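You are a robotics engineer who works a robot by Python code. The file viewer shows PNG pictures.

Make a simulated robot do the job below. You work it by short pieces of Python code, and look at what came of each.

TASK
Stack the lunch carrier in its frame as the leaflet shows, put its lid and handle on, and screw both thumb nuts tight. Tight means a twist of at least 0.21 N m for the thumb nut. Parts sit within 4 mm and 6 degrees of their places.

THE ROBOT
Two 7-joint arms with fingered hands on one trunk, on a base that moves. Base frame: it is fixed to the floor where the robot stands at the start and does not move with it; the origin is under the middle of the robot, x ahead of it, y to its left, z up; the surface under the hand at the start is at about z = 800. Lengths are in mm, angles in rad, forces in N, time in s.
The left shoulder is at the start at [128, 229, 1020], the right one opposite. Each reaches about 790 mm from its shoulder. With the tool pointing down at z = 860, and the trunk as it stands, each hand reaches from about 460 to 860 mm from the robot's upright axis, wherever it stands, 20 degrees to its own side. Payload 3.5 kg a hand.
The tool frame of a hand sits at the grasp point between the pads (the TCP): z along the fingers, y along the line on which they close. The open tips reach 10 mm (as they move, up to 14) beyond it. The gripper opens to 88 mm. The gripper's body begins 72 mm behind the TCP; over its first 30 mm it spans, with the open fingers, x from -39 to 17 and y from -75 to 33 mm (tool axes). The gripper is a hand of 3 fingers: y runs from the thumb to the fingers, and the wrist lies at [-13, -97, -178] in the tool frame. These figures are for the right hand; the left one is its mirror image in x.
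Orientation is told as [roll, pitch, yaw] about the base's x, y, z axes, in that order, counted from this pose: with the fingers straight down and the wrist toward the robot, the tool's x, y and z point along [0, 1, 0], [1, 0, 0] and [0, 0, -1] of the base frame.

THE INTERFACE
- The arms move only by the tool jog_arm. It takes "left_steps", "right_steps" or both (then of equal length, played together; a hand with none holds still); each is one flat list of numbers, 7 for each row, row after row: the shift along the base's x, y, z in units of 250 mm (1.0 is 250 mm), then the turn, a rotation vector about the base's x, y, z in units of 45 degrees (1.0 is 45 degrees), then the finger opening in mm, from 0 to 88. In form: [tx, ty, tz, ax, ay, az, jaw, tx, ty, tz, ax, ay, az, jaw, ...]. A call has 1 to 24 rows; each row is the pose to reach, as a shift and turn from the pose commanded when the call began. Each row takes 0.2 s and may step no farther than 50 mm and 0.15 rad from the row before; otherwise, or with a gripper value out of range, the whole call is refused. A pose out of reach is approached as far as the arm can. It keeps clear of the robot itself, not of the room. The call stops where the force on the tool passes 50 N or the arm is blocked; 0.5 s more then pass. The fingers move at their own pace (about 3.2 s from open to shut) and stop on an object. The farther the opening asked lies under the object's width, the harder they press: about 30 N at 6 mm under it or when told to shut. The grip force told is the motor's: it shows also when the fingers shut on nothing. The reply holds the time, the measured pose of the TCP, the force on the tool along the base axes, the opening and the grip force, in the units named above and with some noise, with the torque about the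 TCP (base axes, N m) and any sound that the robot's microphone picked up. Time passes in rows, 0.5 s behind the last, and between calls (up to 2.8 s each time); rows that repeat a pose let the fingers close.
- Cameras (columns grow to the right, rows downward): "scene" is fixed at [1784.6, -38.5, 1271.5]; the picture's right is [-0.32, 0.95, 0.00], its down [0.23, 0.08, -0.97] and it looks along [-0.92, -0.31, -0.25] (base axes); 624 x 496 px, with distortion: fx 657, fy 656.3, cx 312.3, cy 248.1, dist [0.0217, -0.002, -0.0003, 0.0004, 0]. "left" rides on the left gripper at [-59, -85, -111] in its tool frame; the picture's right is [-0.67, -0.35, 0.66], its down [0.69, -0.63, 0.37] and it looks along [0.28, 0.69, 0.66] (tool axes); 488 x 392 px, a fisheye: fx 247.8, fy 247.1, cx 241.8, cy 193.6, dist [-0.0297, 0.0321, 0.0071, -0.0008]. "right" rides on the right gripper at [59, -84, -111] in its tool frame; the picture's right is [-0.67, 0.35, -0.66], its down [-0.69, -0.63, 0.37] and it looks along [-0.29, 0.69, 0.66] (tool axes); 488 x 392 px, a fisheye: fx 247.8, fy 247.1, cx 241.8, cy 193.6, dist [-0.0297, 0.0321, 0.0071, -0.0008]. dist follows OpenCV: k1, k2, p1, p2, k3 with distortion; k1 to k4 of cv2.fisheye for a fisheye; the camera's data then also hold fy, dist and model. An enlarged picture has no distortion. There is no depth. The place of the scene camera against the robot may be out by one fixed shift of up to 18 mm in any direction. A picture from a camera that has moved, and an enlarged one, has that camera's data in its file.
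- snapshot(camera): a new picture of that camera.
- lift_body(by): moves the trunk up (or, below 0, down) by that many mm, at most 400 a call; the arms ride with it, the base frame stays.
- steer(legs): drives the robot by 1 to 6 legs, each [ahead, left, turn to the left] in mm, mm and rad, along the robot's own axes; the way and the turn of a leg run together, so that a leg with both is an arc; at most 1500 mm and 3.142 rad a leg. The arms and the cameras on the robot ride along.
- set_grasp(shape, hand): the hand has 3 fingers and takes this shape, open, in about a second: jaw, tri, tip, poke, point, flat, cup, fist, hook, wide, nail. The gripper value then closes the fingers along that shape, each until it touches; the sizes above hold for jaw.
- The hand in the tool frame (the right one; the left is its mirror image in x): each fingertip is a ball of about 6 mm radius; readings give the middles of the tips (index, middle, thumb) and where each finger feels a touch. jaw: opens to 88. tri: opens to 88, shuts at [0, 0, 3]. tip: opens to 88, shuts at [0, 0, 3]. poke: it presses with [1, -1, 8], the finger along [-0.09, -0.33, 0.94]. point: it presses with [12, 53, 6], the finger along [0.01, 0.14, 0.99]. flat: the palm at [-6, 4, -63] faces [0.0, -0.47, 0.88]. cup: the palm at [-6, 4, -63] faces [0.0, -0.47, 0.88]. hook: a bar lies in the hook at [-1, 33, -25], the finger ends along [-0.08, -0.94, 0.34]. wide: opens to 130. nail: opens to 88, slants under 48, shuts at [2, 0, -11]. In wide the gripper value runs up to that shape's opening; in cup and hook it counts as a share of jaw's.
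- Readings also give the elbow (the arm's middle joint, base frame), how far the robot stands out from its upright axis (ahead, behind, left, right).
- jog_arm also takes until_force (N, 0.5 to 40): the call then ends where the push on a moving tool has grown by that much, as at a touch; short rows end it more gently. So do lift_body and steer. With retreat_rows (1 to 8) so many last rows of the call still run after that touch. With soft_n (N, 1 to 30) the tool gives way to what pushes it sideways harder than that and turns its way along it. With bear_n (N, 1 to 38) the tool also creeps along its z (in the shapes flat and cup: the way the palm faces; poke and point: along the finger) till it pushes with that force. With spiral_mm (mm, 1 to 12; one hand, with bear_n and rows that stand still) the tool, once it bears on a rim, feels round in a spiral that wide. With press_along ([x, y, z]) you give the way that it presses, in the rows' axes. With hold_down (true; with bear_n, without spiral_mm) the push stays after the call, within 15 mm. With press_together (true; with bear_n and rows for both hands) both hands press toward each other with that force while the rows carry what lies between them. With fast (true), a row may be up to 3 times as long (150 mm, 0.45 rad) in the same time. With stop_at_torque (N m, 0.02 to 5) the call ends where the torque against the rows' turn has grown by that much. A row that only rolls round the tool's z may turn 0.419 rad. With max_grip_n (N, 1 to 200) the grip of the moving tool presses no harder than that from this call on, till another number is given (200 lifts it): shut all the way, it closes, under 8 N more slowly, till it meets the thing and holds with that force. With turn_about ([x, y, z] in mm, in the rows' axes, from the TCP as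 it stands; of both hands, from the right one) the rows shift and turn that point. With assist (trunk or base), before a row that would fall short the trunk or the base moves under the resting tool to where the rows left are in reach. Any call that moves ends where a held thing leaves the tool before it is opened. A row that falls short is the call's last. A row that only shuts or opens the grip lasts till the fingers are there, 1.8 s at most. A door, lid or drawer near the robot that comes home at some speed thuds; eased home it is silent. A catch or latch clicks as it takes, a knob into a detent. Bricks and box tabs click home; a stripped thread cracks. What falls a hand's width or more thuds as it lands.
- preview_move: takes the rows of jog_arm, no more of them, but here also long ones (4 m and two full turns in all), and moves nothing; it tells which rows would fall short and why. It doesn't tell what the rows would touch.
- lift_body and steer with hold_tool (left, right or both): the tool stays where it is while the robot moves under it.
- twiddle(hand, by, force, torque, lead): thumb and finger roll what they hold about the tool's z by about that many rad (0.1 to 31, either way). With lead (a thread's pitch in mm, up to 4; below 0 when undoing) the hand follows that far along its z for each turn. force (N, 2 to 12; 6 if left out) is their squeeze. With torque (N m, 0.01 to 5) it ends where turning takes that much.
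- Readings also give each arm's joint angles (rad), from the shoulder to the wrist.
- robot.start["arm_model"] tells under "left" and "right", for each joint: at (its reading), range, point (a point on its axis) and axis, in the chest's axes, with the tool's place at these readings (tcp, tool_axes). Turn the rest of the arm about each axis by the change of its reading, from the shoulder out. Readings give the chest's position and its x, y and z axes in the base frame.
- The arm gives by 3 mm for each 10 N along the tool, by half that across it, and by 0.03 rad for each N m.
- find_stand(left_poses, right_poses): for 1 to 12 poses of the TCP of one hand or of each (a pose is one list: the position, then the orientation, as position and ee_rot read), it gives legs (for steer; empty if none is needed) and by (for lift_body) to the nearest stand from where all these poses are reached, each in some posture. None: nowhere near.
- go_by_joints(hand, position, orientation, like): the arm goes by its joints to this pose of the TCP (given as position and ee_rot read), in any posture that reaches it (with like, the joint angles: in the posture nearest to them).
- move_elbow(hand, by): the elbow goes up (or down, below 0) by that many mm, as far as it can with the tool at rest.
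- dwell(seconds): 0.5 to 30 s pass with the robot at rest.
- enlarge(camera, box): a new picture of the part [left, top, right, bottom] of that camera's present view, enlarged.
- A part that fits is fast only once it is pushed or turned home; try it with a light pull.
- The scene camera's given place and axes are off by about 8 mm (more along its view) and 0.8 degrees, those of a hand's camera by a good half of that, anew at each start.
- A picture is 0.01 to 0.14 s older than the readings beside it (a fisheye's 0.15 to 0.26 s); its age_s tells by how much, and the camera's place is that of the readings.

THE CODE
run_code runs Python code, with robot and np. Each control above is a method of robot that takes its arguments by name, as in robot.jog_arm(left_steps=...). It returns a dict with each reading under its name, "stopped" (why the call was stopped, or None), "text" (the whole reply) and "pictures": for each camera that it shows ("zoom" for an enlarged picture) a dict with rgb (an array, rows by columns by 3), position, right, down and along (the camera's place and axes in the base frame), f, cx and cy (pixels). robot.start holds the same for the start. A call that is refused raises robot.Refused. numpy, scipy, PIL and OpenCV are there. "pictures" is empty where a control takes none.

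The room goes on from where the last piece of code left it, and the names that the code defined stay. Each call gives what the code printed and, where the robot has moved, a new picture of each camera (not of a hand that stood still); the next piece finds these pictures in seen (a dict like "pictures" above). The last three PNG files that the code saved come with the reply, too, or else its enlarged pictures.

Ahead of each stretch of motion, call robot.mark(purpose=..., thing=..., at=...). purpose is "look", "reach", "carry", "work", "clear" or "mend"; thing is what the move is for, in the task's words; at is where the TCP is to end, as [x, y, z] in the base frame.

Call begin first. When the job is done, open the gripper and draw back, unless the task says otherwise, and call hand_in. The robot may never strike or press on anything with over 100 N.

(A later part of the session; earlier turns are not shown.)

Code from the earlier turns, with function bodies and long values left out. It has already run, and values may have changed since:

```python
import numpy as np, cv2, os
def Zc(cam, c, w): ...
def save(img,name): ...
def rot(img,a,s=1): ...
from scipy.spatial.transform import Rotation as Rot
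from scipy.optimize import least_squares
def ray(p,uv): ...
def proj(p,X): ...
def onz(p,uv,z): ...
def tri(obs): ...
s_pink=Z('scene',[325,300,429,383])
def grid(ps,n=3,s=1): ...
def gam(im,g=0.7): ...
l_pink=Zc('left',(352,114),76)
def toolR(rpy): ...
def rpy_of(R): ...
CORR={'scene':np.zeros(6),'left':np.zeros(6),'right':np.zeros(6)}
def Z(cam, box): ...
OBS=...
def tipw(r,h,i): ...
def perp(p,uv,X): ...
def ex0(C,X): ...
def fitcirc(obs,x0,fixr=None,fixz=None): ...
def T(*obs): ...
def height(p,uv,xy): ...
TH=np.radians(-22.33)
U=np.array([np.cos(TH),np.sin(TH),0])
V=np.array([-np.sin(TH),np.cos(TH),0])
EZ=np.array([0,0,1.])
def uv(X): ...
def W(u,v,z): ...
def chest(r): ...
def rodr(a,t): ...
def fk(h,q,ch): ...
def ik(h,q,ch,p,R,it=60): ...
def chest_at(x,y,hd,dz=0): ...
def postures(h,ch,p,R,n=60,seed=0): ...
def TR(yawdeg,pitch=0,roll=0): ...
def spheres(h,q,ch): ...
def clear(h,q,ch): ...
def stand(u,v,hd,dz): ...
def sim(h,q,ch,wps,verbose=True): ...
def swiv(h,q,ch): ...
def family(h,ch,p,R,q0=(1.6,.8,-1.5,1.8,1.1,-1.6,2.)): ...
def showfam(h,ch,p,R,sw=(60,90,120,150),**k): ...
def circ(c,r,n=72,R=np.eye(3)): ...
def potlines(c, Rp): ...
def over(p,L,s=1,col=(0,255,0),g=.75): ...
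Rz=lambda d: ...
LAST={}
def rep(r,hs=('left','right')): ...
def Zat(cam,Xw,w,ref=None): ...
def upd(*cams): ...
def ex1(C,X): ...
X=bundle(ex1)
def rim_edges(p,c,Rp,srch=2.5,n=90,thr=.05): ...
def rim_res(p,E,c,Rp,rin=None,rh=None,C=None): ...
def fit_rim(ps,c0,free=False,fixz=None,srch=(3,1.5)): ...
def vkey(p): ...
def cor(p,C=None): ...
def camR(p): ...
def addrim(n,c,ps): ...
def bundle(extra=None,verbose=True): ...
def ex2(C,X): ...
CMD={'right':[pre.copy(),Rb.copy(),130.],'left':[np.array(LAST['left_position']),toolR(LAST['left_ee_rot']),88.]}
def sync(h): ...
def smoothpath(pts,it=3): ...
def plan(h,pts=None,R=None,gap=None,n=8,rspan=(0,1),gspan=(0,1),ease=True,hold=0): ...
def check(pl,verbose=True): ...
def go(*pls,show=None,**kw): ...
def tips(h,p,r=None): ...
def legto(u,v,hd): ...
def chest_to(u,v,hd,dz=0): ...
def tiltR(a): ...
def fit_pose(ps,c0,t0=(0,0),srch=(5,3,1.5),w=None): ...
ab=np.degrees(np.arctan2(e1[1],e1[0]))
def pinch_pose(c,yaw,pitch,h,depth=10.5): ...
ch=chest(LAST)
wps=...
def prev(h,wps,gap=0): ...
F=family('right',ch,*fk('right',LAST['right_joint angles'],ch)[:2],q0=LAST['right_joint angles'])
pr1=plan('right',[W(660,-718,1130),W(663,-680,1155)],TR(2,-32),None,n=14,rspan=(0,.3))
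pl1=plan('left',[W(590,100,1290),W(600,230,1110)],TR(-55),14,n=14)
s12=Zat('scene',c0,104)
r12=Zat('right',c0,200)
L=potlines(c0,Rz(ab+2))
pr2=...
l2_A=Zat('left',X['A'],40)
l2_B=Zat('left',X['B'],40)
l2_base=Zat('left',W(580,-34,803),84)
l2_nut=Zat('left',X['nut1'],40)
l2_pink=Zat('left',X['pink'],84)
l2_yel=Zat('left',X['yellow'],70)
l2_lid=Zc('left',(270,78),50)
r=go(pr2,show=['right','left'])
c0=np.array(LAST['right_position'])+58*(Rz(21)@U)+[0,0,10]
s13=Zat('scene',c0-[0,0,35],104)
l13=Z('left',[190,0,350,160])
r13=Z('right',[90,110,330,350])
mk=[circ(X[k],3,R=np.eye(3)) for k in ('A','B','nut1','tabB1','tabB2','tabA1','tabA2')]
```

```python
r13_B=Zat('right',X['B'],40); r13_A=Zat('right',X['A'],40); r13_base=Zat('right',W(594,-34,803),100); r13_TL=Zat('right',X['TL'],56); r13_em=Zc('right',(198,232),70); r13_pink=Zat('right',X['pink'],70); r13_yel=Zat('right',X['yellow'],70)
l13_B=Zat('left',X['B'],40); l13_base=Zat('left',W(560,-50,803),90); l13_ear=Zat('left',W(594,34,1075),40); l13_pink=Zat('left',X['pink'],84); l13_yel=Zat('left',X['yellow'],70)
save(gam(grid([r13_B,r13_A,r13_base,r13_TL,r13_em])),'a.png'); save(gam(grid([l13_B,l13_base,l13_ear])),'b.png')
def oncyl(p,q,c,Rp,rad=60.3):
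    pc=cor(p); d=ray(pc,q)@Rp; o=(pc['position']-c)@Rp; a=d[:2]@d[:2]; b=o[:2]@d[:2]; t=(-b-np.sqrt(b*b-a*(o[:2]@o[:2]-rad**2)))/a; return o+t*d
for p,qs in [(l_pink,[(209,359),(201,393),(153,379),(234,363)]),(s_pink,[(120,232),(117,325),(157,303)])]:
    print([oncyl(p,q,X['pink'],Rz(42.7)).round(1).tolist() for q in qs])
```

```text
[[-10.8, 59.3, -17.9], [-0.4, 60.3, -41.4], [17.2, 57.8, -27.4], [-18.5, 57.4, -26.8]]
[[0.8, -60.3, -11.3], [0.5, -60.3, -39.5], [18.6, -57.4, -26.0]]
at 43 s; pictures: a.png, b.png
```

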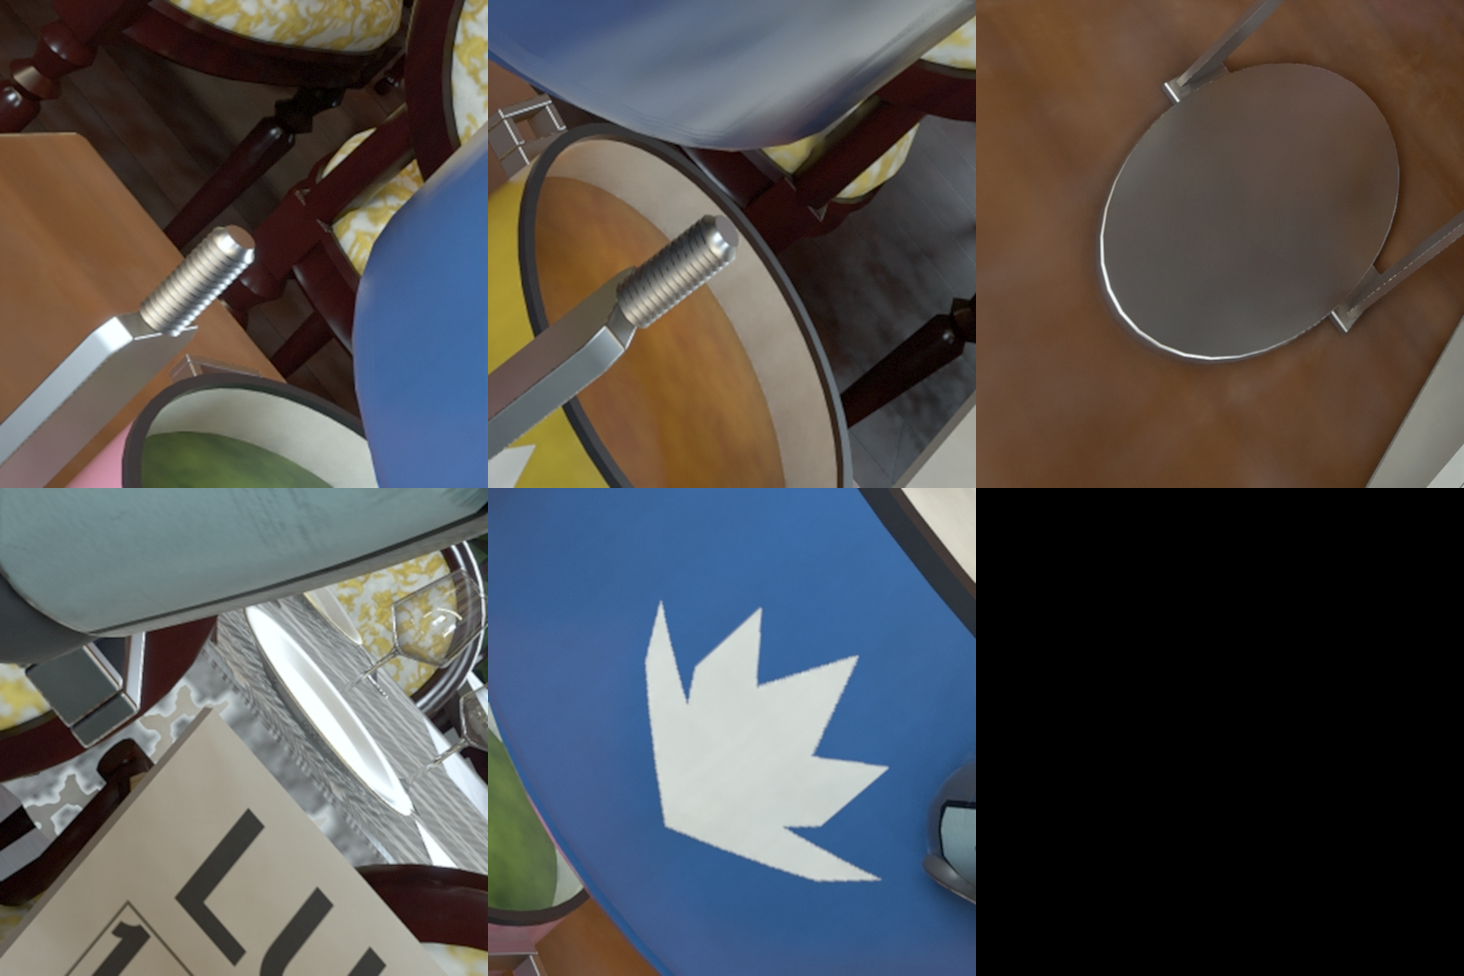

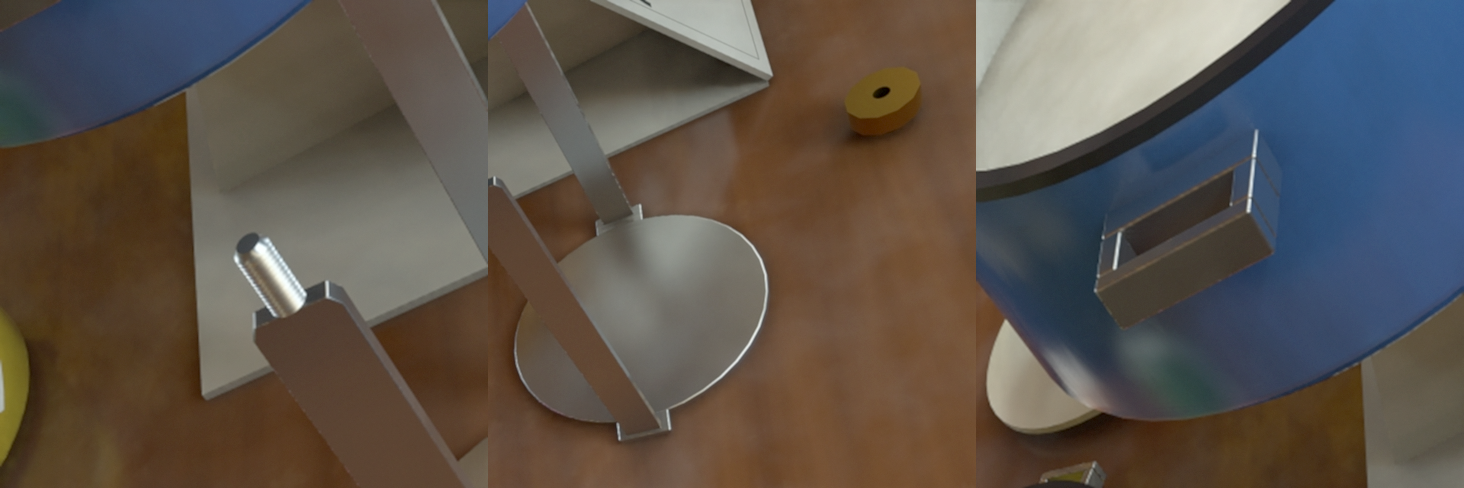

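```python
OBS['A']+=[(l2_A,(236,240)),(r13_A,(239,231)),(s13,(141,334))]
OBS['B']+=[(l2_B,(246,232)),(l13_B,(247,244)),(r13_B,(241,237)),(s13,(495.5,394))]
OBS['nut1']+=[(l2_nut,(232,248)),(l13_base,(394,92))]
OBS['LB']+=[(l2_B,(197,379)),(l13_B,(203,394))]
OBS['tabB1']+=[(l13_base,(182,426)),(r13_base,(188,84))]; OBS['tabB2']+=[(l13_base,(131,437))]
OBS['tabA1']+=[(l13_base,(153,205)),(r13_base,(368,332))]; OBS['tabA2']+=[(l13_base,(108,223))]
OBS['TL']+=[(r13_TL,(218,226))]; OBS['BL']+=[(l13_base,(284,75))]; OBS['c2']+=[(r13_B,(75,134))]
addrim('pink',X['pink'],[l2_pink,l13_pink]); addrim('yellow',X['yellow'],[l2_yel,l13_yel])
import time; t0=time.time(); bundle(ex2); print(time.time()-t0)
```

```text
[ 762.614 -273.983  858.547   56.72     1.5  ] [809.524  36.31  858.547] [58] [0.05]
[ 761.148 -271.239  858.547   56.72     1.5  ] [807.125  38.293 858.547] [55] [0.16]
[ 691.977 -488.592  858.463   56.72     1.5  ] [ 825.722 -189.043  858.463] [90] [0.06]
[ 690.303 -483.564  858.463   56.72     1.5  ] [ 822.264 -185.028  858.463] [90] [0.29]
69.3821804373043
scene [-0.134 -1.551 -5.085 -0.568 -0.02  -0.687]
left [ 1.124 -1.048 -5.103  0.042  0.465 -0.599]
right [-1.394 -1.005 -9.065  0.259 -0.27   0.401]
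left view [ 0.135 -0.632 -0.088  0.047  0.021 -0.021]
left view [ 0.084  0.123  0.076 -0.01   0.019  0.002]
left view [ 0.239  0.377  0.393 -0.06   0.033  0.046]
left view [-0.461  0.03  -0.435  0.02  -0.085 -0.032]
right view [-0.014  0.372  0.097 -0.04   0.027  0.006]
right view [-0.3   -0.523 -0.198  0.009 -0.101  0.001]
right view [ 0.307  0.109  0.019  0.028  0.052 -0.   ]
right view [-0.03  -0.022  0.011  0.006 -0.005 -0.001]
A [ 591.721 -101.941 1013.953] [0.1, 0.2, 0.4, 0.4, 0.0, 0.6, 0.0]
B [ 591.729   34.297 1014.01 ] [0.2, 0.3, 0.7, 0.2, 0.4, 0.4, 0.1]
nut1 [ 472.138 -103.86   818.629] [0.2, 0.0, 0.2, 0.3, 0.2, 0.2]
c1 [393.458 233.386 799.308] [0.5, 0.6, 0.4]
c2 [936.856 233.896 799.876] [0.8, 0.5, 1.4, 1.5]
TL [ 660.377 -148.978 1066.217] [0.7, 0.6, 0.5, 0.4, 0.9, 0.6]
LB [ 702.788 -147.298  803.525] [0.0, 0.1, 0.1, 0.1]
tabB1 [580.292  37.336 803.946] [0.3, 0.5, 0.1, 0.3, 1.0, 0.3]
tabB2 [603.413  37.093 804.896] [0.6, 0.1, 0.6]
tabA2 [ 604.033 -104.996  804.355] [0.7, 0.3, 0.3, 1.3]
tabA1 [ 580.656 -105.433  803.052] [0.9, 0.2, 0.3, 0.4, 0.4]
BL [ 510.469 -154.462  806.663] [0.5, 0.5, 0.3, 0.6, 0.3]
TR [ 676.027 -567.468 1066.272] [0.8, 0.4, 0.4]
BR [ 526.712 -573.557  806.951] [0.2, 0.2]
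nut2 [ 495.115 -660.72   818.568] [0.1, 0.2]
h2 [ 844.118 -615.321  805.529] [0.2, 0.5, 0.2, 0.2]
h1 [ 818.748 -749.341  805.227] [0.2, 0.3, 0.1]
blue [ 649.703 -733.914  858.808] [0.2, 0.11]
pink [808.795  40.72  858.65 ] [0.12, 0.15, 0.09, 0.2, 0.14]
yellow [ 824.913 -182.809  858.673] [0.1, 0.13, 0.12, 0.11, 0.19]
[[0.0, -1.1, -0.2], [-0.1, -0.3, 0.7], [0.3, -0.3, -1.4], [1.6, 0.5, 0.3], [3.0, -0.6, 0.6], [-0.2, 0.2, 1.2], [0.1, -0.6, 1.7], [-0.4, 0.7, 1.9], [1.5, -1.8, -0.3], [-2.0, 0.9, -1.1], [-0.8, 0.7, -1.0], [-0.1, -0.1, 0.4]]
5.2576751708984375
at 43 s; pictures: none, as the robot has not moved
```

```python
PM=np.array([74.7,12.2,-9.7,-17.7,-11.5,-40.3,18.,-26.7,60.3])
def feat(n,m=None):
    ro,w,z1,z2,zt,zb,ww,zw,re=PM if m is None else m
    # pot axes = (u,v,z) when placed; F far, N near; B = +v, A = -v
    if n[0]=='e':
        return np.array([w*(1 if n[2]=='F' else -1),ro*(1 if n[1]=='B' else -1),z1 if n[3]=='t' else z2])
    s=1 if n[1]=='F' else -1
    if n[2]=='t': return np.array([s*re,0,zt])
    if n[2]=='b': return np.array([s*re,0,zb])
    return np.array([s*np.sqrt(re**2-ww**2),ww*(1 if n[2]=='B' else -1),zw])
RT=np.array([U,V,EZ]).T
def potR(a): return RT@Rot.from_rotvec(a,degrees=True).as_matrix()
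def fit_pot(obs,rims,c0,freem=False):
    x=np.r_[c0,0,0,0,PM]; Es=[]
    def f(x):
        R=potR(x[3:6]); r=[perp(cor(p),q,x[:3]+R@feat(n,x[6:]))/.3 for p,n,q in obs]
        return np.concatenate(r+[rim_res(p,E,x[:3],R)/.8 for p,E in Es]+[(x[6:]-PM)/(1.0 if freem else .01)])
    x=least_squares(f,x).x
    Es=[(p,rim_edges(p,x[:3],potR(x[3:6]),1.5)) for p in rims]
    x=least_squares(f,x,loss='cauchy',f_scale=1.5).x; R=potR(x[3:6])
    print('res',[round(float(np.linalg.norm(perp(cor(p),q,x[:3]+R@feat(n,x[6:])))),1) for p,n,q in obs],[round(float(np.median(np.abs(rim_res(p,E,x[:3],R)))),2) for p,E in Es])
    print('pot',uv(x[:3]),'rot uvz',x[3:6],x[6:] if freem else '')
    for s,k in((1,'B'),(-1,'A')): print(k,'ear bottom - stud top',uv(x[:3]+R@[0,68*s,PM[3]]-X[k]))
    return x
obs=[(s13,'mFt',(190,185.5)),(s13,'mFb',(184.5,274.5)),(s13,'mFA',(146.5,224.5)),(s13,'mFB',(239,237)),(s13,'eBFt',(479,192.5)),(s13,'eBNt',(524,188)),(s13,'eBFb',(478.5,217.5)),(s13,'eBNb',(523,212)),(s13,'eAFt',(97,144.5)),(s13,'eAFb',(96.5,168.5)),
(l13_ear,'eBFt',(119,290)),(l13_ear,'eBNt',(273,211)),(l13_ear,'eBFb',(145,329)),(l13_ear,'eBNb',(298,252)),
(r13_em,'mNt',(371,168)),(r13_em,'mNb',(177,338)),(r13_em,'mNB',(173,111)),(r13_em,'mNA',(394,391)),(r13_TL,'eANb',(85,260)),(r13_TL,'eANt',(139,220))]
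x=fit_pot(obs,[l13,r13,s13],c0,True); PM=x[6:].copy()
L=potlines(x[:3],potR(x[3:6])@Rz(90))
save(grid([over(s13,L),over(l13,L),over(r13,L)]),'a.png')
FC=(X['A']+X['B'])/2; print(uv(FC))
```

```text
res [0.1, 0.1, 0.1, 0.1, 0.5, 0.0, 0.2, 0.3, 0.1, 0.3, 0.3, 0.7, 0.2, 0.4, 0.1, 0.1, 0.1, 0.1, 0.2, 0.5] [0.11, 0.83, 0.41]
pot [ 595.206  -38.72  1088.246] rot uvz [ 0.742 -2.501 -2.65 ] [ 74.873  12.276  -9.535 -17.251 -12.062 -40.011  17.991 -26.34   60.259]
B ear bottom - stud top [ 7.378 -4.884 57.503]
A ear bottom - stud top [ 1.139 -4.49  55.663]
[ 591.725  -33.822 1013.981]
at 43 s; pictures: a.png
```

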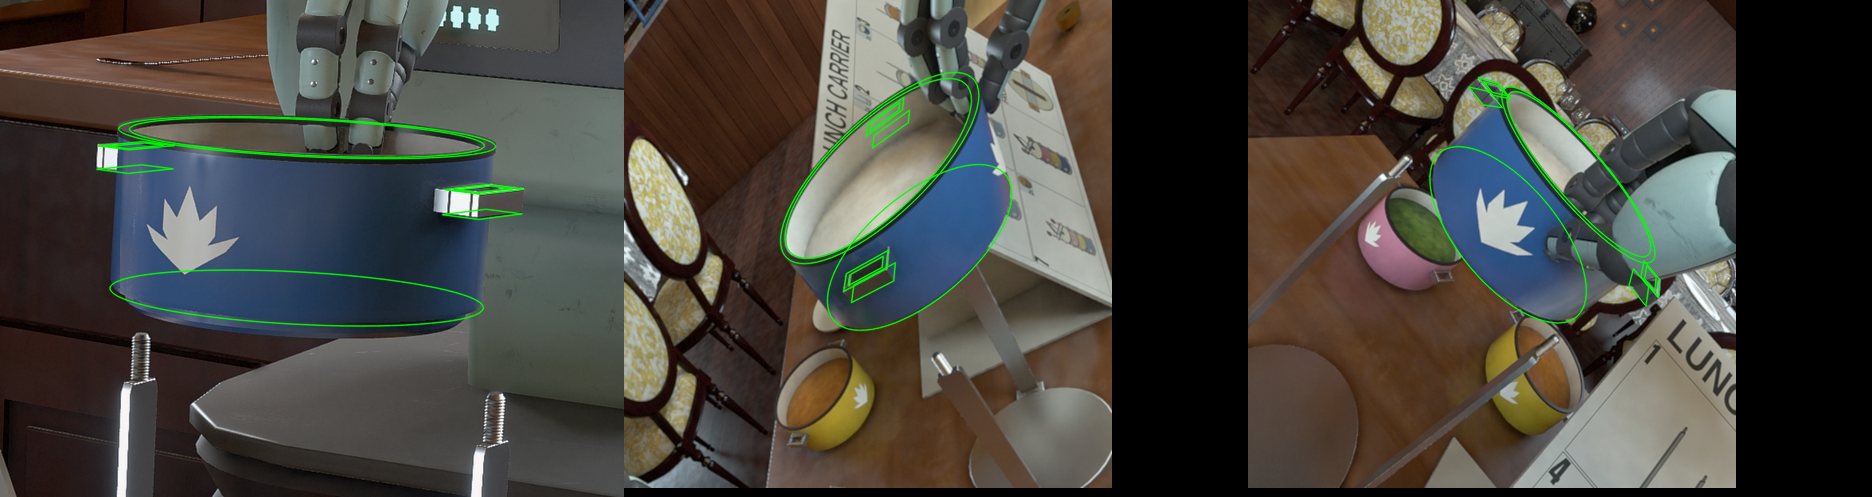

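```python
def sample(p,C,e1,e2,half,res=.15):
    g=np.arange(-round(half/res),round(half/res)+1)*res; A,B=np.meshgrid(g,g)
    q=proj(cor(p),C+A.reshape(-1,1)*e1+B.reshape(-1,1)*e2).astype(np.float32).reshape(len(g),len(g),2)
    return cv2.remap(np.ascontiguousarray(p['rgb']),q[...,0],q[...,1],cv2.INTER_CUBIC).astype(np.float32)
def track(p,q,Xo,pn,dR=np.eye(3),dt=np.zeros(3),half=3.5,srch=4.5,res=.15):
    pc=cor(p); d=ray(pc,q); C=pc['position']+d*((Xo-pc['position'])@d); e1=np.cross(d,EZ); e1/=np.linalg.norm(e1); e2=np.cross(d,e1)
    Cn=dR@C+dt; f1,f2=dR@e1,dR@e2
    M=cv2.matchTemplate(sample(pn,Cn,f1,f2,half+srch),sample(p,C,e1,e2,half),cv2.TM_CCOEFF_NORMED)
    j,i=np.unravel_index(M.argmax(),M.shape); m=(M.shape[0]-1)/2
    return proj(cor(pn),Cn+(i-m)*res*f1+(j-m)*res*f2)[0],float(M.max())
def fixview(pts):
    k=vkey(pts[0][0]); C=dict(CORR)
    def f(x):
        C[k]=x; return np.concatenate([perp(cor(p,C),q,Xk)/.25 for p,q,Xk in pts]+[x/[.7,.7,.7,.07,.07,.07]])
    CORR[k]=least_squares(f,CORR.get(k,np.zeros(6)),loss='soft_l1').x
    print(k[0],'view',CORR[k],[round(float(np.linalg.norm(perp(cor(p),q,Xk))),1) for p,q,Xk in pts])
def retrack_static(cam,refs,w=44):
    pts=[]
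    for p,q,n in refs:
        pn=Zat(cam,X[n],w); qn,sc=track(p,q,X[n],pn,half=3 if n in 'AB' else 6); print(n,round(sc,2),end=' ')
        if sc>.6: pts.append((pn,qn,X[n]))
    if pts and cam!='scene': fixview(pts)
    return pts
def retrack_pot(obs,x,cn,Rn):
    Ro=potR(x[3:6]); dR=Rn@Ro.T; dt=cn-dR@x[:3]; out=[]; cache={}
    for p,n,q in obs:
        key=(p['cam'],n[:2] if p['cam']!='scene' else '')
        if key not in cache: cache[key]=Zat('scene',cn-[0,0,25],104) if p['cam']=='scene' else Zat(p['cam'],cn+Rn@np.mean([feat(m) for pp,m,_ in obs if m[:2]==n[:2] and pp['cam']==p['cam']],0),70 if n[0]=='m' else 50)
        qn,sc=track(p,q,x[:3]+Ro@feat(n),cache[key],dR,dt)
        if sc>.7: out.append((cache[key],n,qn))
    print(len(out),'of',len(obs)); return out,cache
def objmove(h,c,Rc,cn,Rn):
    dR=Rn@Rc.T; p=np.array(LAST[h+'_position']); return CMD[h][0]+(dR@(p-c)+cn-p),dR@CMD[h][1]
cn=FC+[0,0,21.3]
tp,tR=objmove('right',x[:3],potR(x[3:6]),cn,RT); print(uv(tp))
r=go(plan('right',[tp+[0,0,40],tp],tR,None,n=7,rspan=(0,.3)),until_force=3)
upd()
refsL=[(l13_B,(247,244),'B'),(l13_base,(394,92),'nut1'),(l13_base,(284,75),'BL')]; refsR=[(r13_B,(241,237),'B'),(r13_A,(239,231),'A'),(r13_base,(188,84),'tabB1'),(r13_base,(368,332),'tabA1')]
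pl_=retrack_static('left',refsL); pr_=retrack_static('right',refsR)
obs2,cache=retrack_pot(obs,x,cn,RT); x2=fit_pot(obs2,[],cn)
mk=[circ(X[k],3) for k in 'AB']
save(over(cache[('scene','')],mk,2),'a.png'); save(grid([over(p,mk) for p in [Zat('left',X['B'],44),Zat('right',X['B'],50),Zat('right',X['A'],50)]]),'b.png')
```

```text
[ 535.963  -52.782 1027.689]
t 45.2 stopped None base [30.8, -201.9, -0.283] chest [39.3, -201.3, 1163.7]
right uvz [ 536.7  -52.3 1026.1] rpy [  0.34 -29.28  23.53] F [ 0.3 -0.1 -3.8] T [-0.08  0.2   0.  ] gap 0.3 29.7 q [ 1.35  0.43 -1.18  2.16  0.89 -2.1   2.14] elb [ 486. -399. 1086.] clr (122, 77)
{'right_touch': [[4.8, 4.0, 0.3], [-9.8, 1.5, 1.8], [0.6, -2.7, 4.3]], "right joints allow a turn about the tool's z of": [0.873, -1.396]}
B 0.71 nut1 0.99 BL 0.99 left view [-0.67  -1.43  -0.017 -0.01  -0.046  0.098] [0.6, 0.3, 0.1]
B 0.4 A 0.65 tabB1 0.97 tabA1 0.95 right view [0.689 0.959 0.206 0.015 0.133 0.142] [1.8, 1.3, 0.3]
14 of 20
res [0.2, 0.3, 0.3, 0.2, 1.0, 0.0, 1.1, 1.5, 1.2, 1.2, 0.2, 0.2, 0.2, 0.0] []
pot [ 592.276  -33.801 1035.266] rot uvz [-0.727 -0.49   1.149] 
B ear bottom - stud top [-0.663 -0.334  3.138]
A ear bottom - stud top [ 2.065 -0.059  4.933]
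at 45 s; pictures: scene, right, a.png, b.png
```

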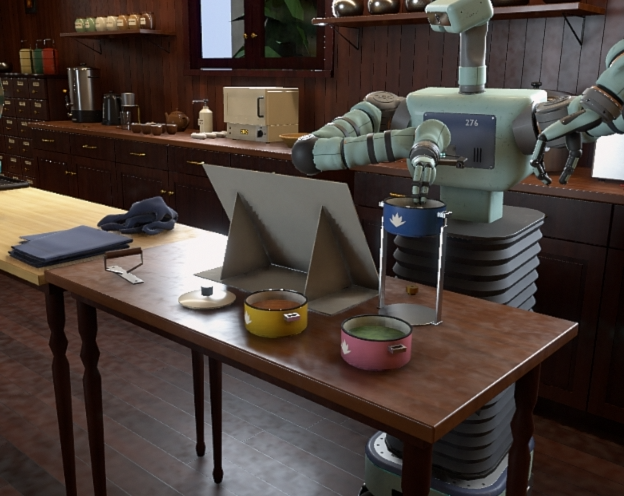

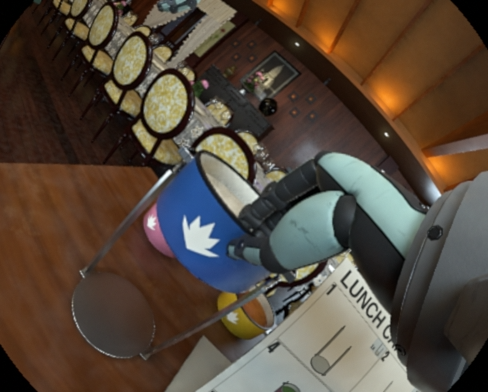

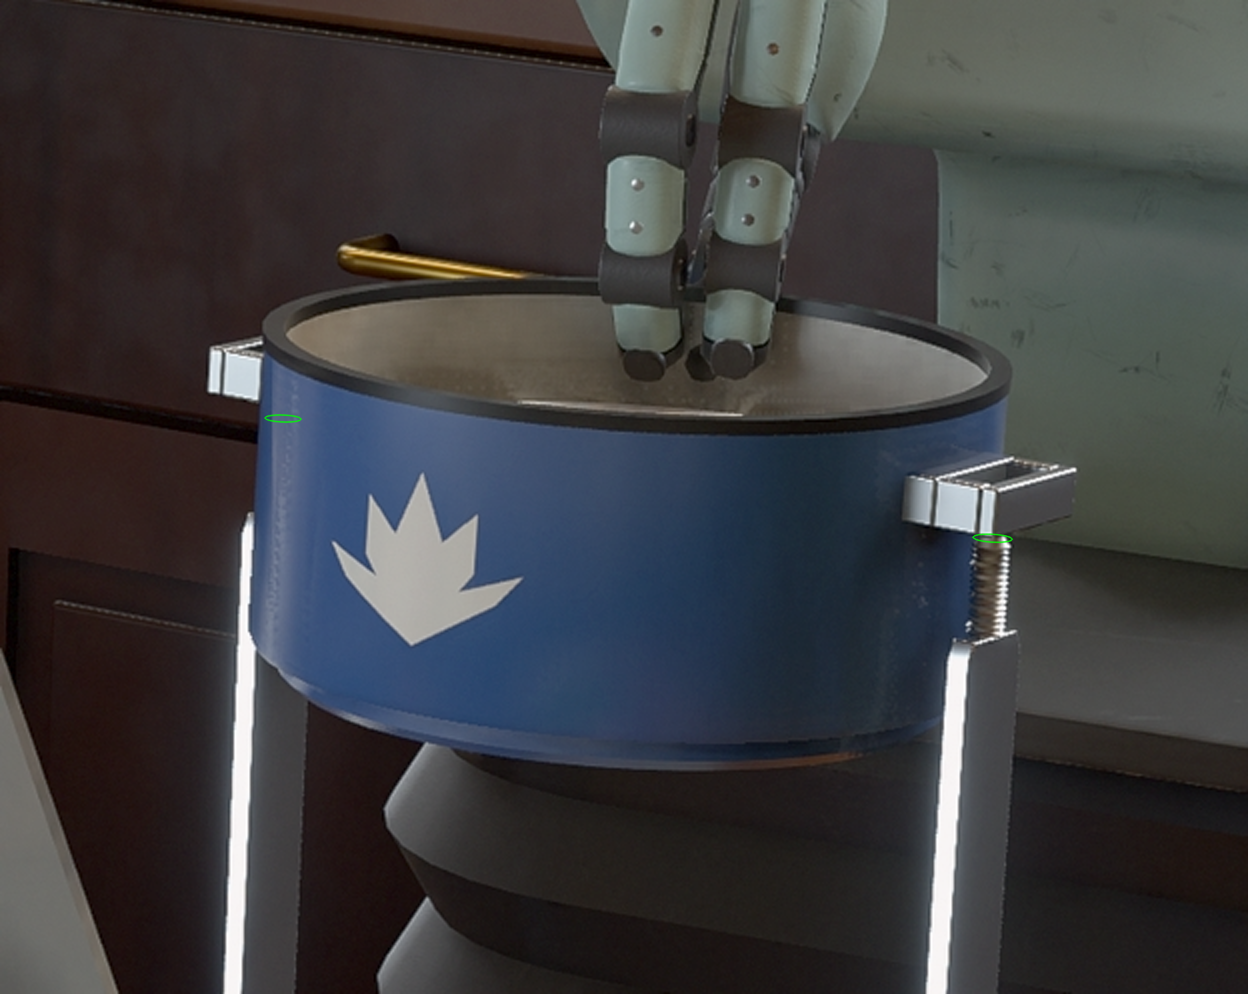

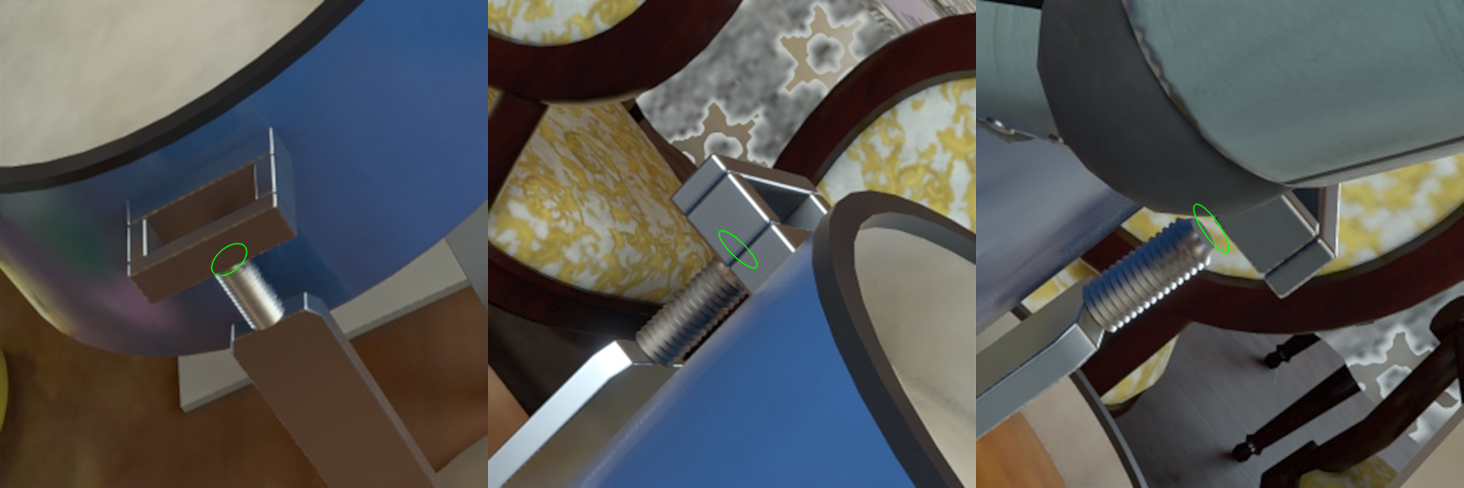

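```python
tp,tR=objmove('right',x2[:3],potR([-.4,0,.7]),x2[:3]-.5*U+.1*V-[0,0,32],RT)
r=go(plan('right',[tp+[0,0,20],tp],tR,None,n=10,rspan=(0,.35),ease=False),until_force=2.5)
upd()
save(over(Zat('scene',FC-[0,0,20],104),mk,1.5),'a.png'); save(grid([over(p,mk) for p in [Zat('left',X['B']-[0,0,15],50),Zat('right',X['B'],60),Zat('right',X['A'],60)]]),'b.png')
```

```text
t 47.7 stopped None base [30.8, -201.9, -0.283] chest [39.2, -201.2, 1163.8]
right uvz [535.3 -51.5 997.1] rpy [  0.57 -29.34  22.39] F [-0.5  0.5 -3.4] T [-0.06  0.21  0.  ] gap 0.3 29.8 q [ 1.3   0.41 -1.24  2.14  0.79 -2.08  2.16] elb [ 481. -397. 1071.] clr (116, 59)
{'right_touch': [[4.7, 3.5, 0.4], [-9.7, 1.2, 1.8], [-1.5, -2.6, 4.2]], "right joints allow a turn about the tool's z of": [0.873, -2.094]}
at 48 s; pictures: scene, right, a.png, b.png
```

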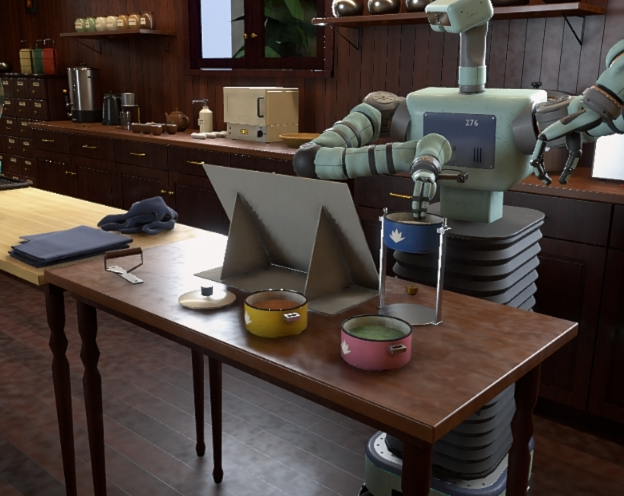

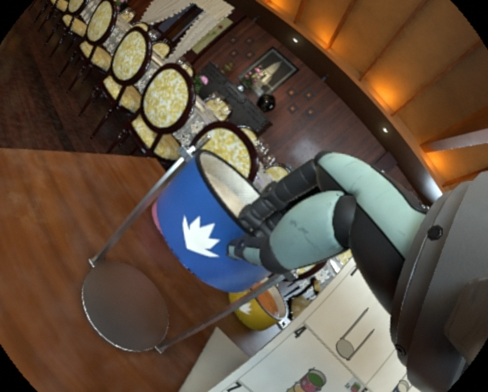

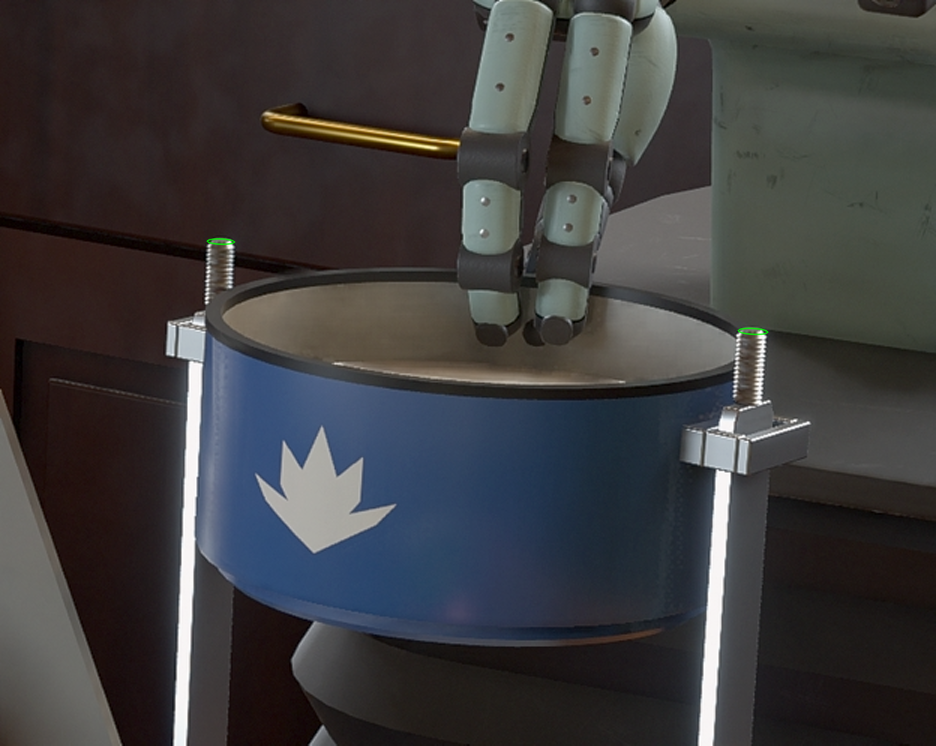

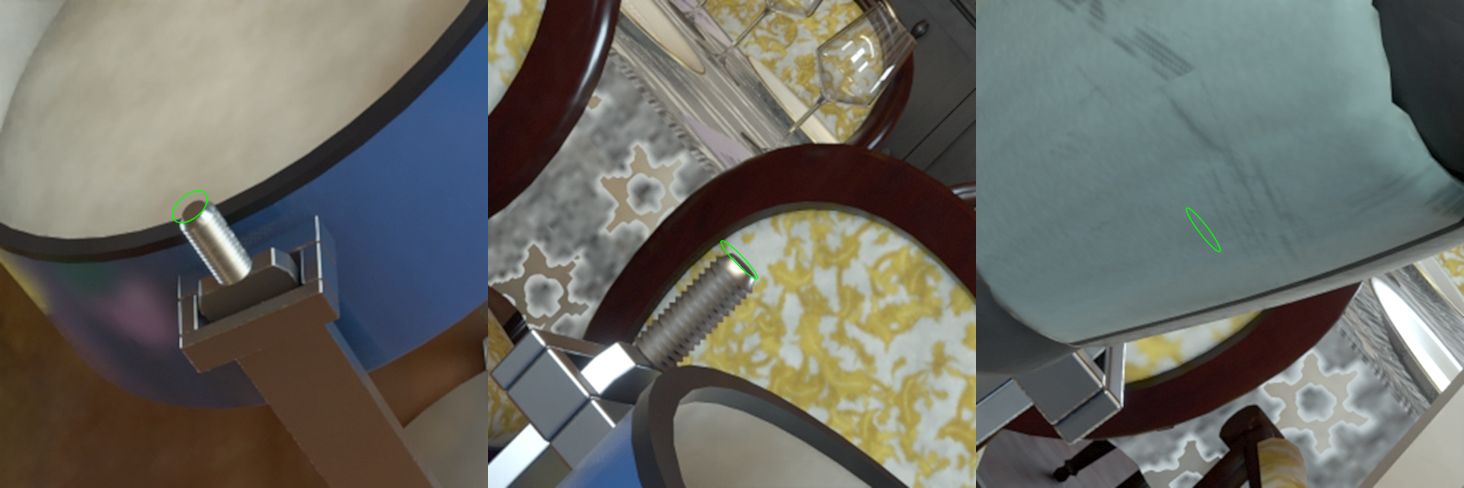

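```python
pl=plan('right',CMD['right'][0]-[0,0,146],None,None,n=24,ease=False); check(pl)
cmd_before=[CMD['right'][0].copy(),CMD['right'][1].copy()]
r=go(pl,until_force=4)
upd(); c0=np.r_[FC[:2],863]
s14=Zat('scene',c0-[0,0,15],104); l14=Zat('left',c0,100)
save(grid([over(s14,potlines(c0,RT@Rz(90))[:2],1.4),over(l14,potlines(c0,RT@Rz(90))[:2],1.4)],2),'a.png')
```

```text
right step 6.1 0.0 clear [73 52] err 0.000 [ 1.17  0.38 -1.57  1.89  0.36 -1.76  2.27] | every row is in reach
t 54.2 stopped stopped in row 24 (right hand): the force on the tool changed by as much as was asked; the commanded pose now lies on the row's line, as far along as the tool got base [30.8, -201.9, -0.283] chest [38.8, -202.3, 1165.0]
right uvz [535.7 -52.5 853.9] rpy [  0.69 -29.34  22.33] F [ 0.2  1.5 -2.8] T [-0.03  0.18  0.  ] gap 0.3 29.7 q [ 1.16  0.37 -1.56  1.9   0.37 -1.78  2.26] elb [ 454. -404. 1026.] clr (76, 53)
{'right_touch': [[6.1, 3.8, 0.1], [-10.7, 2.2, 1.9], [-1.0, -3.6, 3.6]], "right joints allow a turn about the tool's z of": [1.047, -3.142], 'stopped in row 24 (right hand)': "the force on the tool changed by as much as was asked; the commanded pose now lies on the row's line, as far along as the tool got"}
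at 54 s; pictures: scene, right, a.png
```

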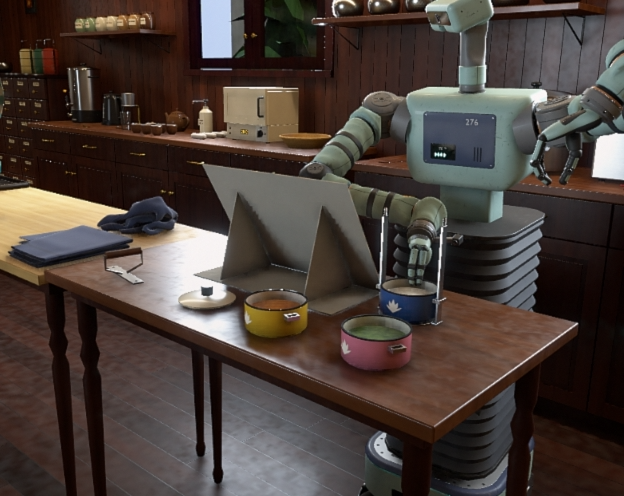

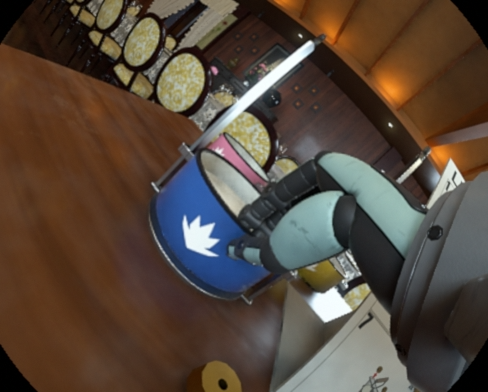

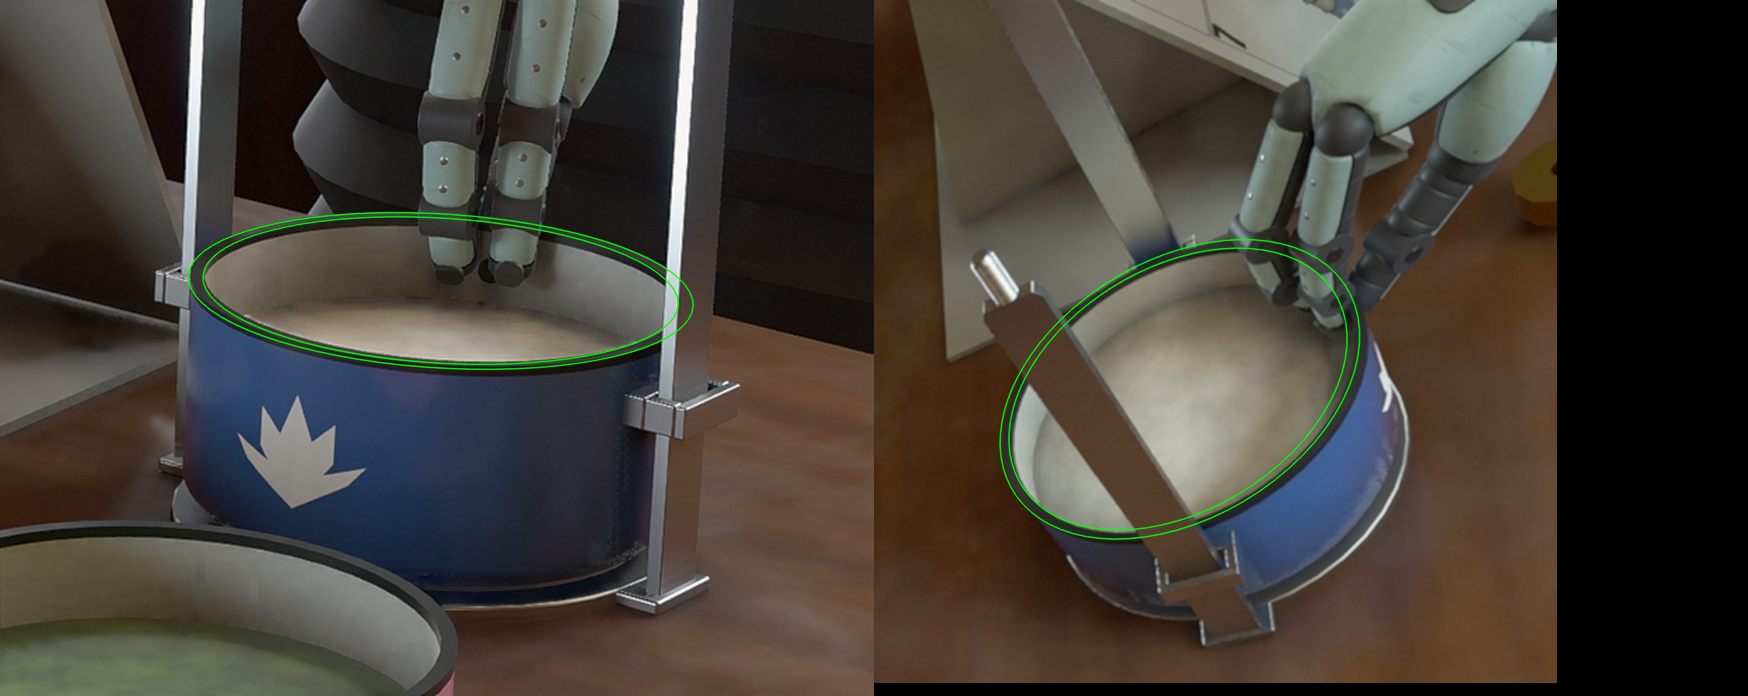

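```python
def carry_pose(p,R,u,v,hd):
    # pose to take now so that after driving to (u,v,hd) the tool is at (p,R)
    x,y,h=LAST['robot x, y, heading']; D=Rz(np.degrees(h-TH)-hd); return D@(p-W(u,v,0))+[x,y,0],D@R
gy,gyR=pinch_pose(X['yellow'],-60,-30,'left',11); print(uv(gy))
SB=(105,0,-30)
lp,lR=carry_pose(gy+[0,0,170],gyR,*SB); print(uv(lp))
rp,rR=carry_pose(W(520,-330,1130),TR(55),95,-6,0); print(uv(rp))
CMD['right'][2]=16
pr=plan('right',[W(532,-54,930),W(505,-110,1040),W(560,-300,1125),rp],rR,None,n=18,rspan=(.12,1)); check(pr)
pl=plan('left',[lp],lR,20,n=18); check(pl)
q=sim('left',np.array(LAST['left_joint angles']),chest(LAST),[(lp,lR)])
for t in np.linspace(0,1,5):
    c_=chest_to(105,-175*(1-t),6-36*t); print(uv(fk('left',q,c_)[0]).round(),clear('left',q,c_),end=';')
print(swiv('left',q,chest(LAST)))
q=sim('left',q,chest_to(*SB),[(gy,gyR),(gy+[0,0,240],gyR)])
ch3=chest_to(95,-6,0); print(uv(fk('left',q,ch3)[0]))
q=sim('left',q,ch3,[(W(547,3,1078),TR(-40,-30)),(W(547,3,908),TR(-40,-30)),(W(547,3,1060),TR(-40,-30)),(W(768,82,1000),TR(-45,-30)),(W(768,82,850),TR(-45,-30)),(W(768,82,1085),TR(-45,-30)),(W(537,-14,1078),TR(-20,-30)),(W(537,-14,962),TR(-20,-30))])
CMD['right'][2]=0
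```

```text
[ 793.981 -132.232  850.521]
[ 739.721  124.215 1020.521]
[ 562.297 -451.939 1130.   ]
right step 39.9 0.069 clear [75 40] err 0.000 [ 1.09  1.8  -0.68  1.9   2.59 -1.36 -0.13] | every row is in reach
left step 14.1 0.054 clear [263  93] err 0.000 [ 1.36  1.22 -1.32  1.52  1.37 -0.26  0.4 ] | every row is in reach
left [ 740.  124. 1021.] q [ 1.38  1.22 -1.35  1.53  1.36 -0.24  0.41] elb [ 326.  312. 1183.] clear [263  93] err 0.000
[ 740.  123. 1021.] (262, 92);[ 779.   64. 1021.] (220, 74);[ 801.   -0. 1021.] (176, 75);[ 806.  -67. 1021.] (132, 89);[ 794. -132. 1021.] (87, 100);100.82130938363831
left [ 794. -132.  851.] q [ 1.06  0.96 -1.28  1.25  1.    0.02  0.39] elb [ 563.  233. 1076.] clear [87 58] err 0.000
left [ 794. -132. 1091.] q [ 1.55  1.28 -1.4   1.54  1.63 -0.35  0.29] elb [ 566.  266. 1222.] clear [86 59] err 0.000
[ 757.786  223.971 1090.52 ]
left [ 547.    3. 1078.] q [ 1.46  1.03 -1.17  2.34  0.84 -1.14  1.59] elb [ 406.  411. 1183.] clear [135  80] err 0.000
left [547.   3. 908.] q [ 1.04  0.87 -1.32  2.17  0.22 -0.98  1.6 ] elb [ 382.  405. 1056.] clear [104  39] err 0.000
left [ 547.    3. 1060.] q [ 1.41  1.02 -1.18  2.34  0.77 -1.14  1.59] elb [ 406.  411. 1168.] clear [105  39] err 0.000
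left [ 768.   82. 1000.] q [ 1.78  0.87 -1.95  1.32  1.01  0.17  0.82] elb [ 435.  350. 1231.] clear [124  35] err 0.000
left [768.  82. 850.] q [ 1.39  0.67 -1.77  1.02  0.93  0.28  0.59] elb [ 441.  328. 1109.] clear [232  88] err 0.000
left [ 768.   82. 1085.] q [ 2.09  0.85 -2.23  1.35  0.97  0.28  1.07] elb [ 419.  327. 1309.] clear [228  88] err 0.000
left [ 537.  -14. 1078.] q [ 1.67  0.8  -1.34  2.36  1.03 -1.83  2.24] elb [ 444.  335. 1213.] clear [132  44] err 0.000
left [537. -14. 962.] q [ 1.44  0.7  -1.55  2.27  0.63 -1.79  2.3 ] elb [ 445.  329. 1131.] clear [108  49] err 0.000
at 54 s; pictures: scene
```

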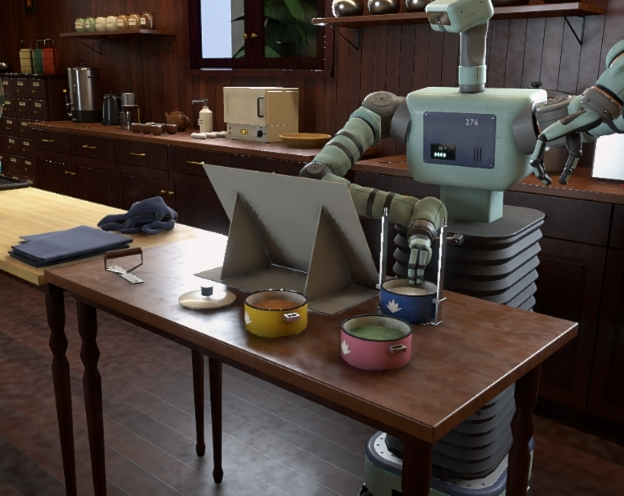

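```python
robot.mark(purpose='clear',thing='blue pot',at=rp.tolist())
r=go(plan('right',None,None,16,n=1)); print(r['right_fingertips'])
assert r['right_finger_gap']>9
pr=plan('right',[W(532,-54,930),W(505,-110,1040),W(560,-300,1125),rp],rR,None,n=18,rspan=(.12,1))
pl=plan('left',[lp],lR,20,n=18)
r=go(pr,pl)
upd(); s15=Z('scene',[330,195,490,335])
save(over(s15,mk+potlines(np.r_[FC[:2],862.5],RT@Rz(90))[:2],2),'a.png')
q=np.array(LAST['left_joint angles']); q_r=np.array(LAST['right_joint angles'])
for t in np.linspace(0,1,5):
    c_=chest_to(105,-175*(1-t),6-36*t); print(uv(fk('left',q,c_)[0]).round(),clear('left',q,c_),clear('right',q_r,c_))
```

```text
t 55.8 stopped None base [30.8, -201.9, -0.283] chest [39.6, -201.4, 1164.5]
right uvz [534.5 -53.  853.7] rpy [  0.57 -29.68  22.33] F [ 0.5  0.6 -0.6] T [ 0.01  0.   -0.01] gap 16.7 0.0 q [ 1.16  0.37 -1.56  1.9   0.36 -1.78  2.26] elb [ 455. -401. 1019.] clr (75, 52)
{'left_mean force': [-0.21, 0.09, -0.29], 'right_mean force': [0.14, -0.16, -0.13], "right joints allow a turn about the tool's z of": [1.047, -3.142]}
[[5.6, 14.1, 2.9], [-9.5, 14.0, 2.7], [0.2, -14.0, 2.1]]
t 60.4 stopped None base [30.8, -201.9, -0.283] chest [37.7, -204.7, 1165.8]
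right uvz [ 562.4 -452.1 1127.6] rpy [ 0.4  -0.4  61.23] F [ 0.8  0.9 -0.3] T [0.   0.   0.01] gap 16.7 0.0 q [ 1.03  1.79 -0.62  1.91  2.59 -1.36 -0.11] elb [ 278. -682. 1252.] clr (93, 303)
left uvz [ 738.2  127.8 1020. ] rpy [  0.11 -29.97 -24.19] F [-1. -1.  1.] T [-0.02 -0.02  0.02] gap 19.1 0.1 q [ 1.37  1.24 -1.34  1.53  1.44 -0.23  0.32] elb [ 320.  312. 1184.] clr (269, 99)
{"left joints allow a turn about the tool's z of": [0.0, 0.0], "right joints allow a turn about the tool's z of": [1.92, -0.524]}
[ 736.  128. 1023.] (268, 98) (94, 304)
[ 775.   69. 1023.] (226, 78) (126, 333)
[ 799.    6. 1023.] (183, 76) (170, 363)
[ 805.  -60. 1023.] (139, 88) (223, 395)
[ 793. -126. 1023.] (94, 104) (283, 428)
at 60 s; pictures: scene, right, left, a.png
```

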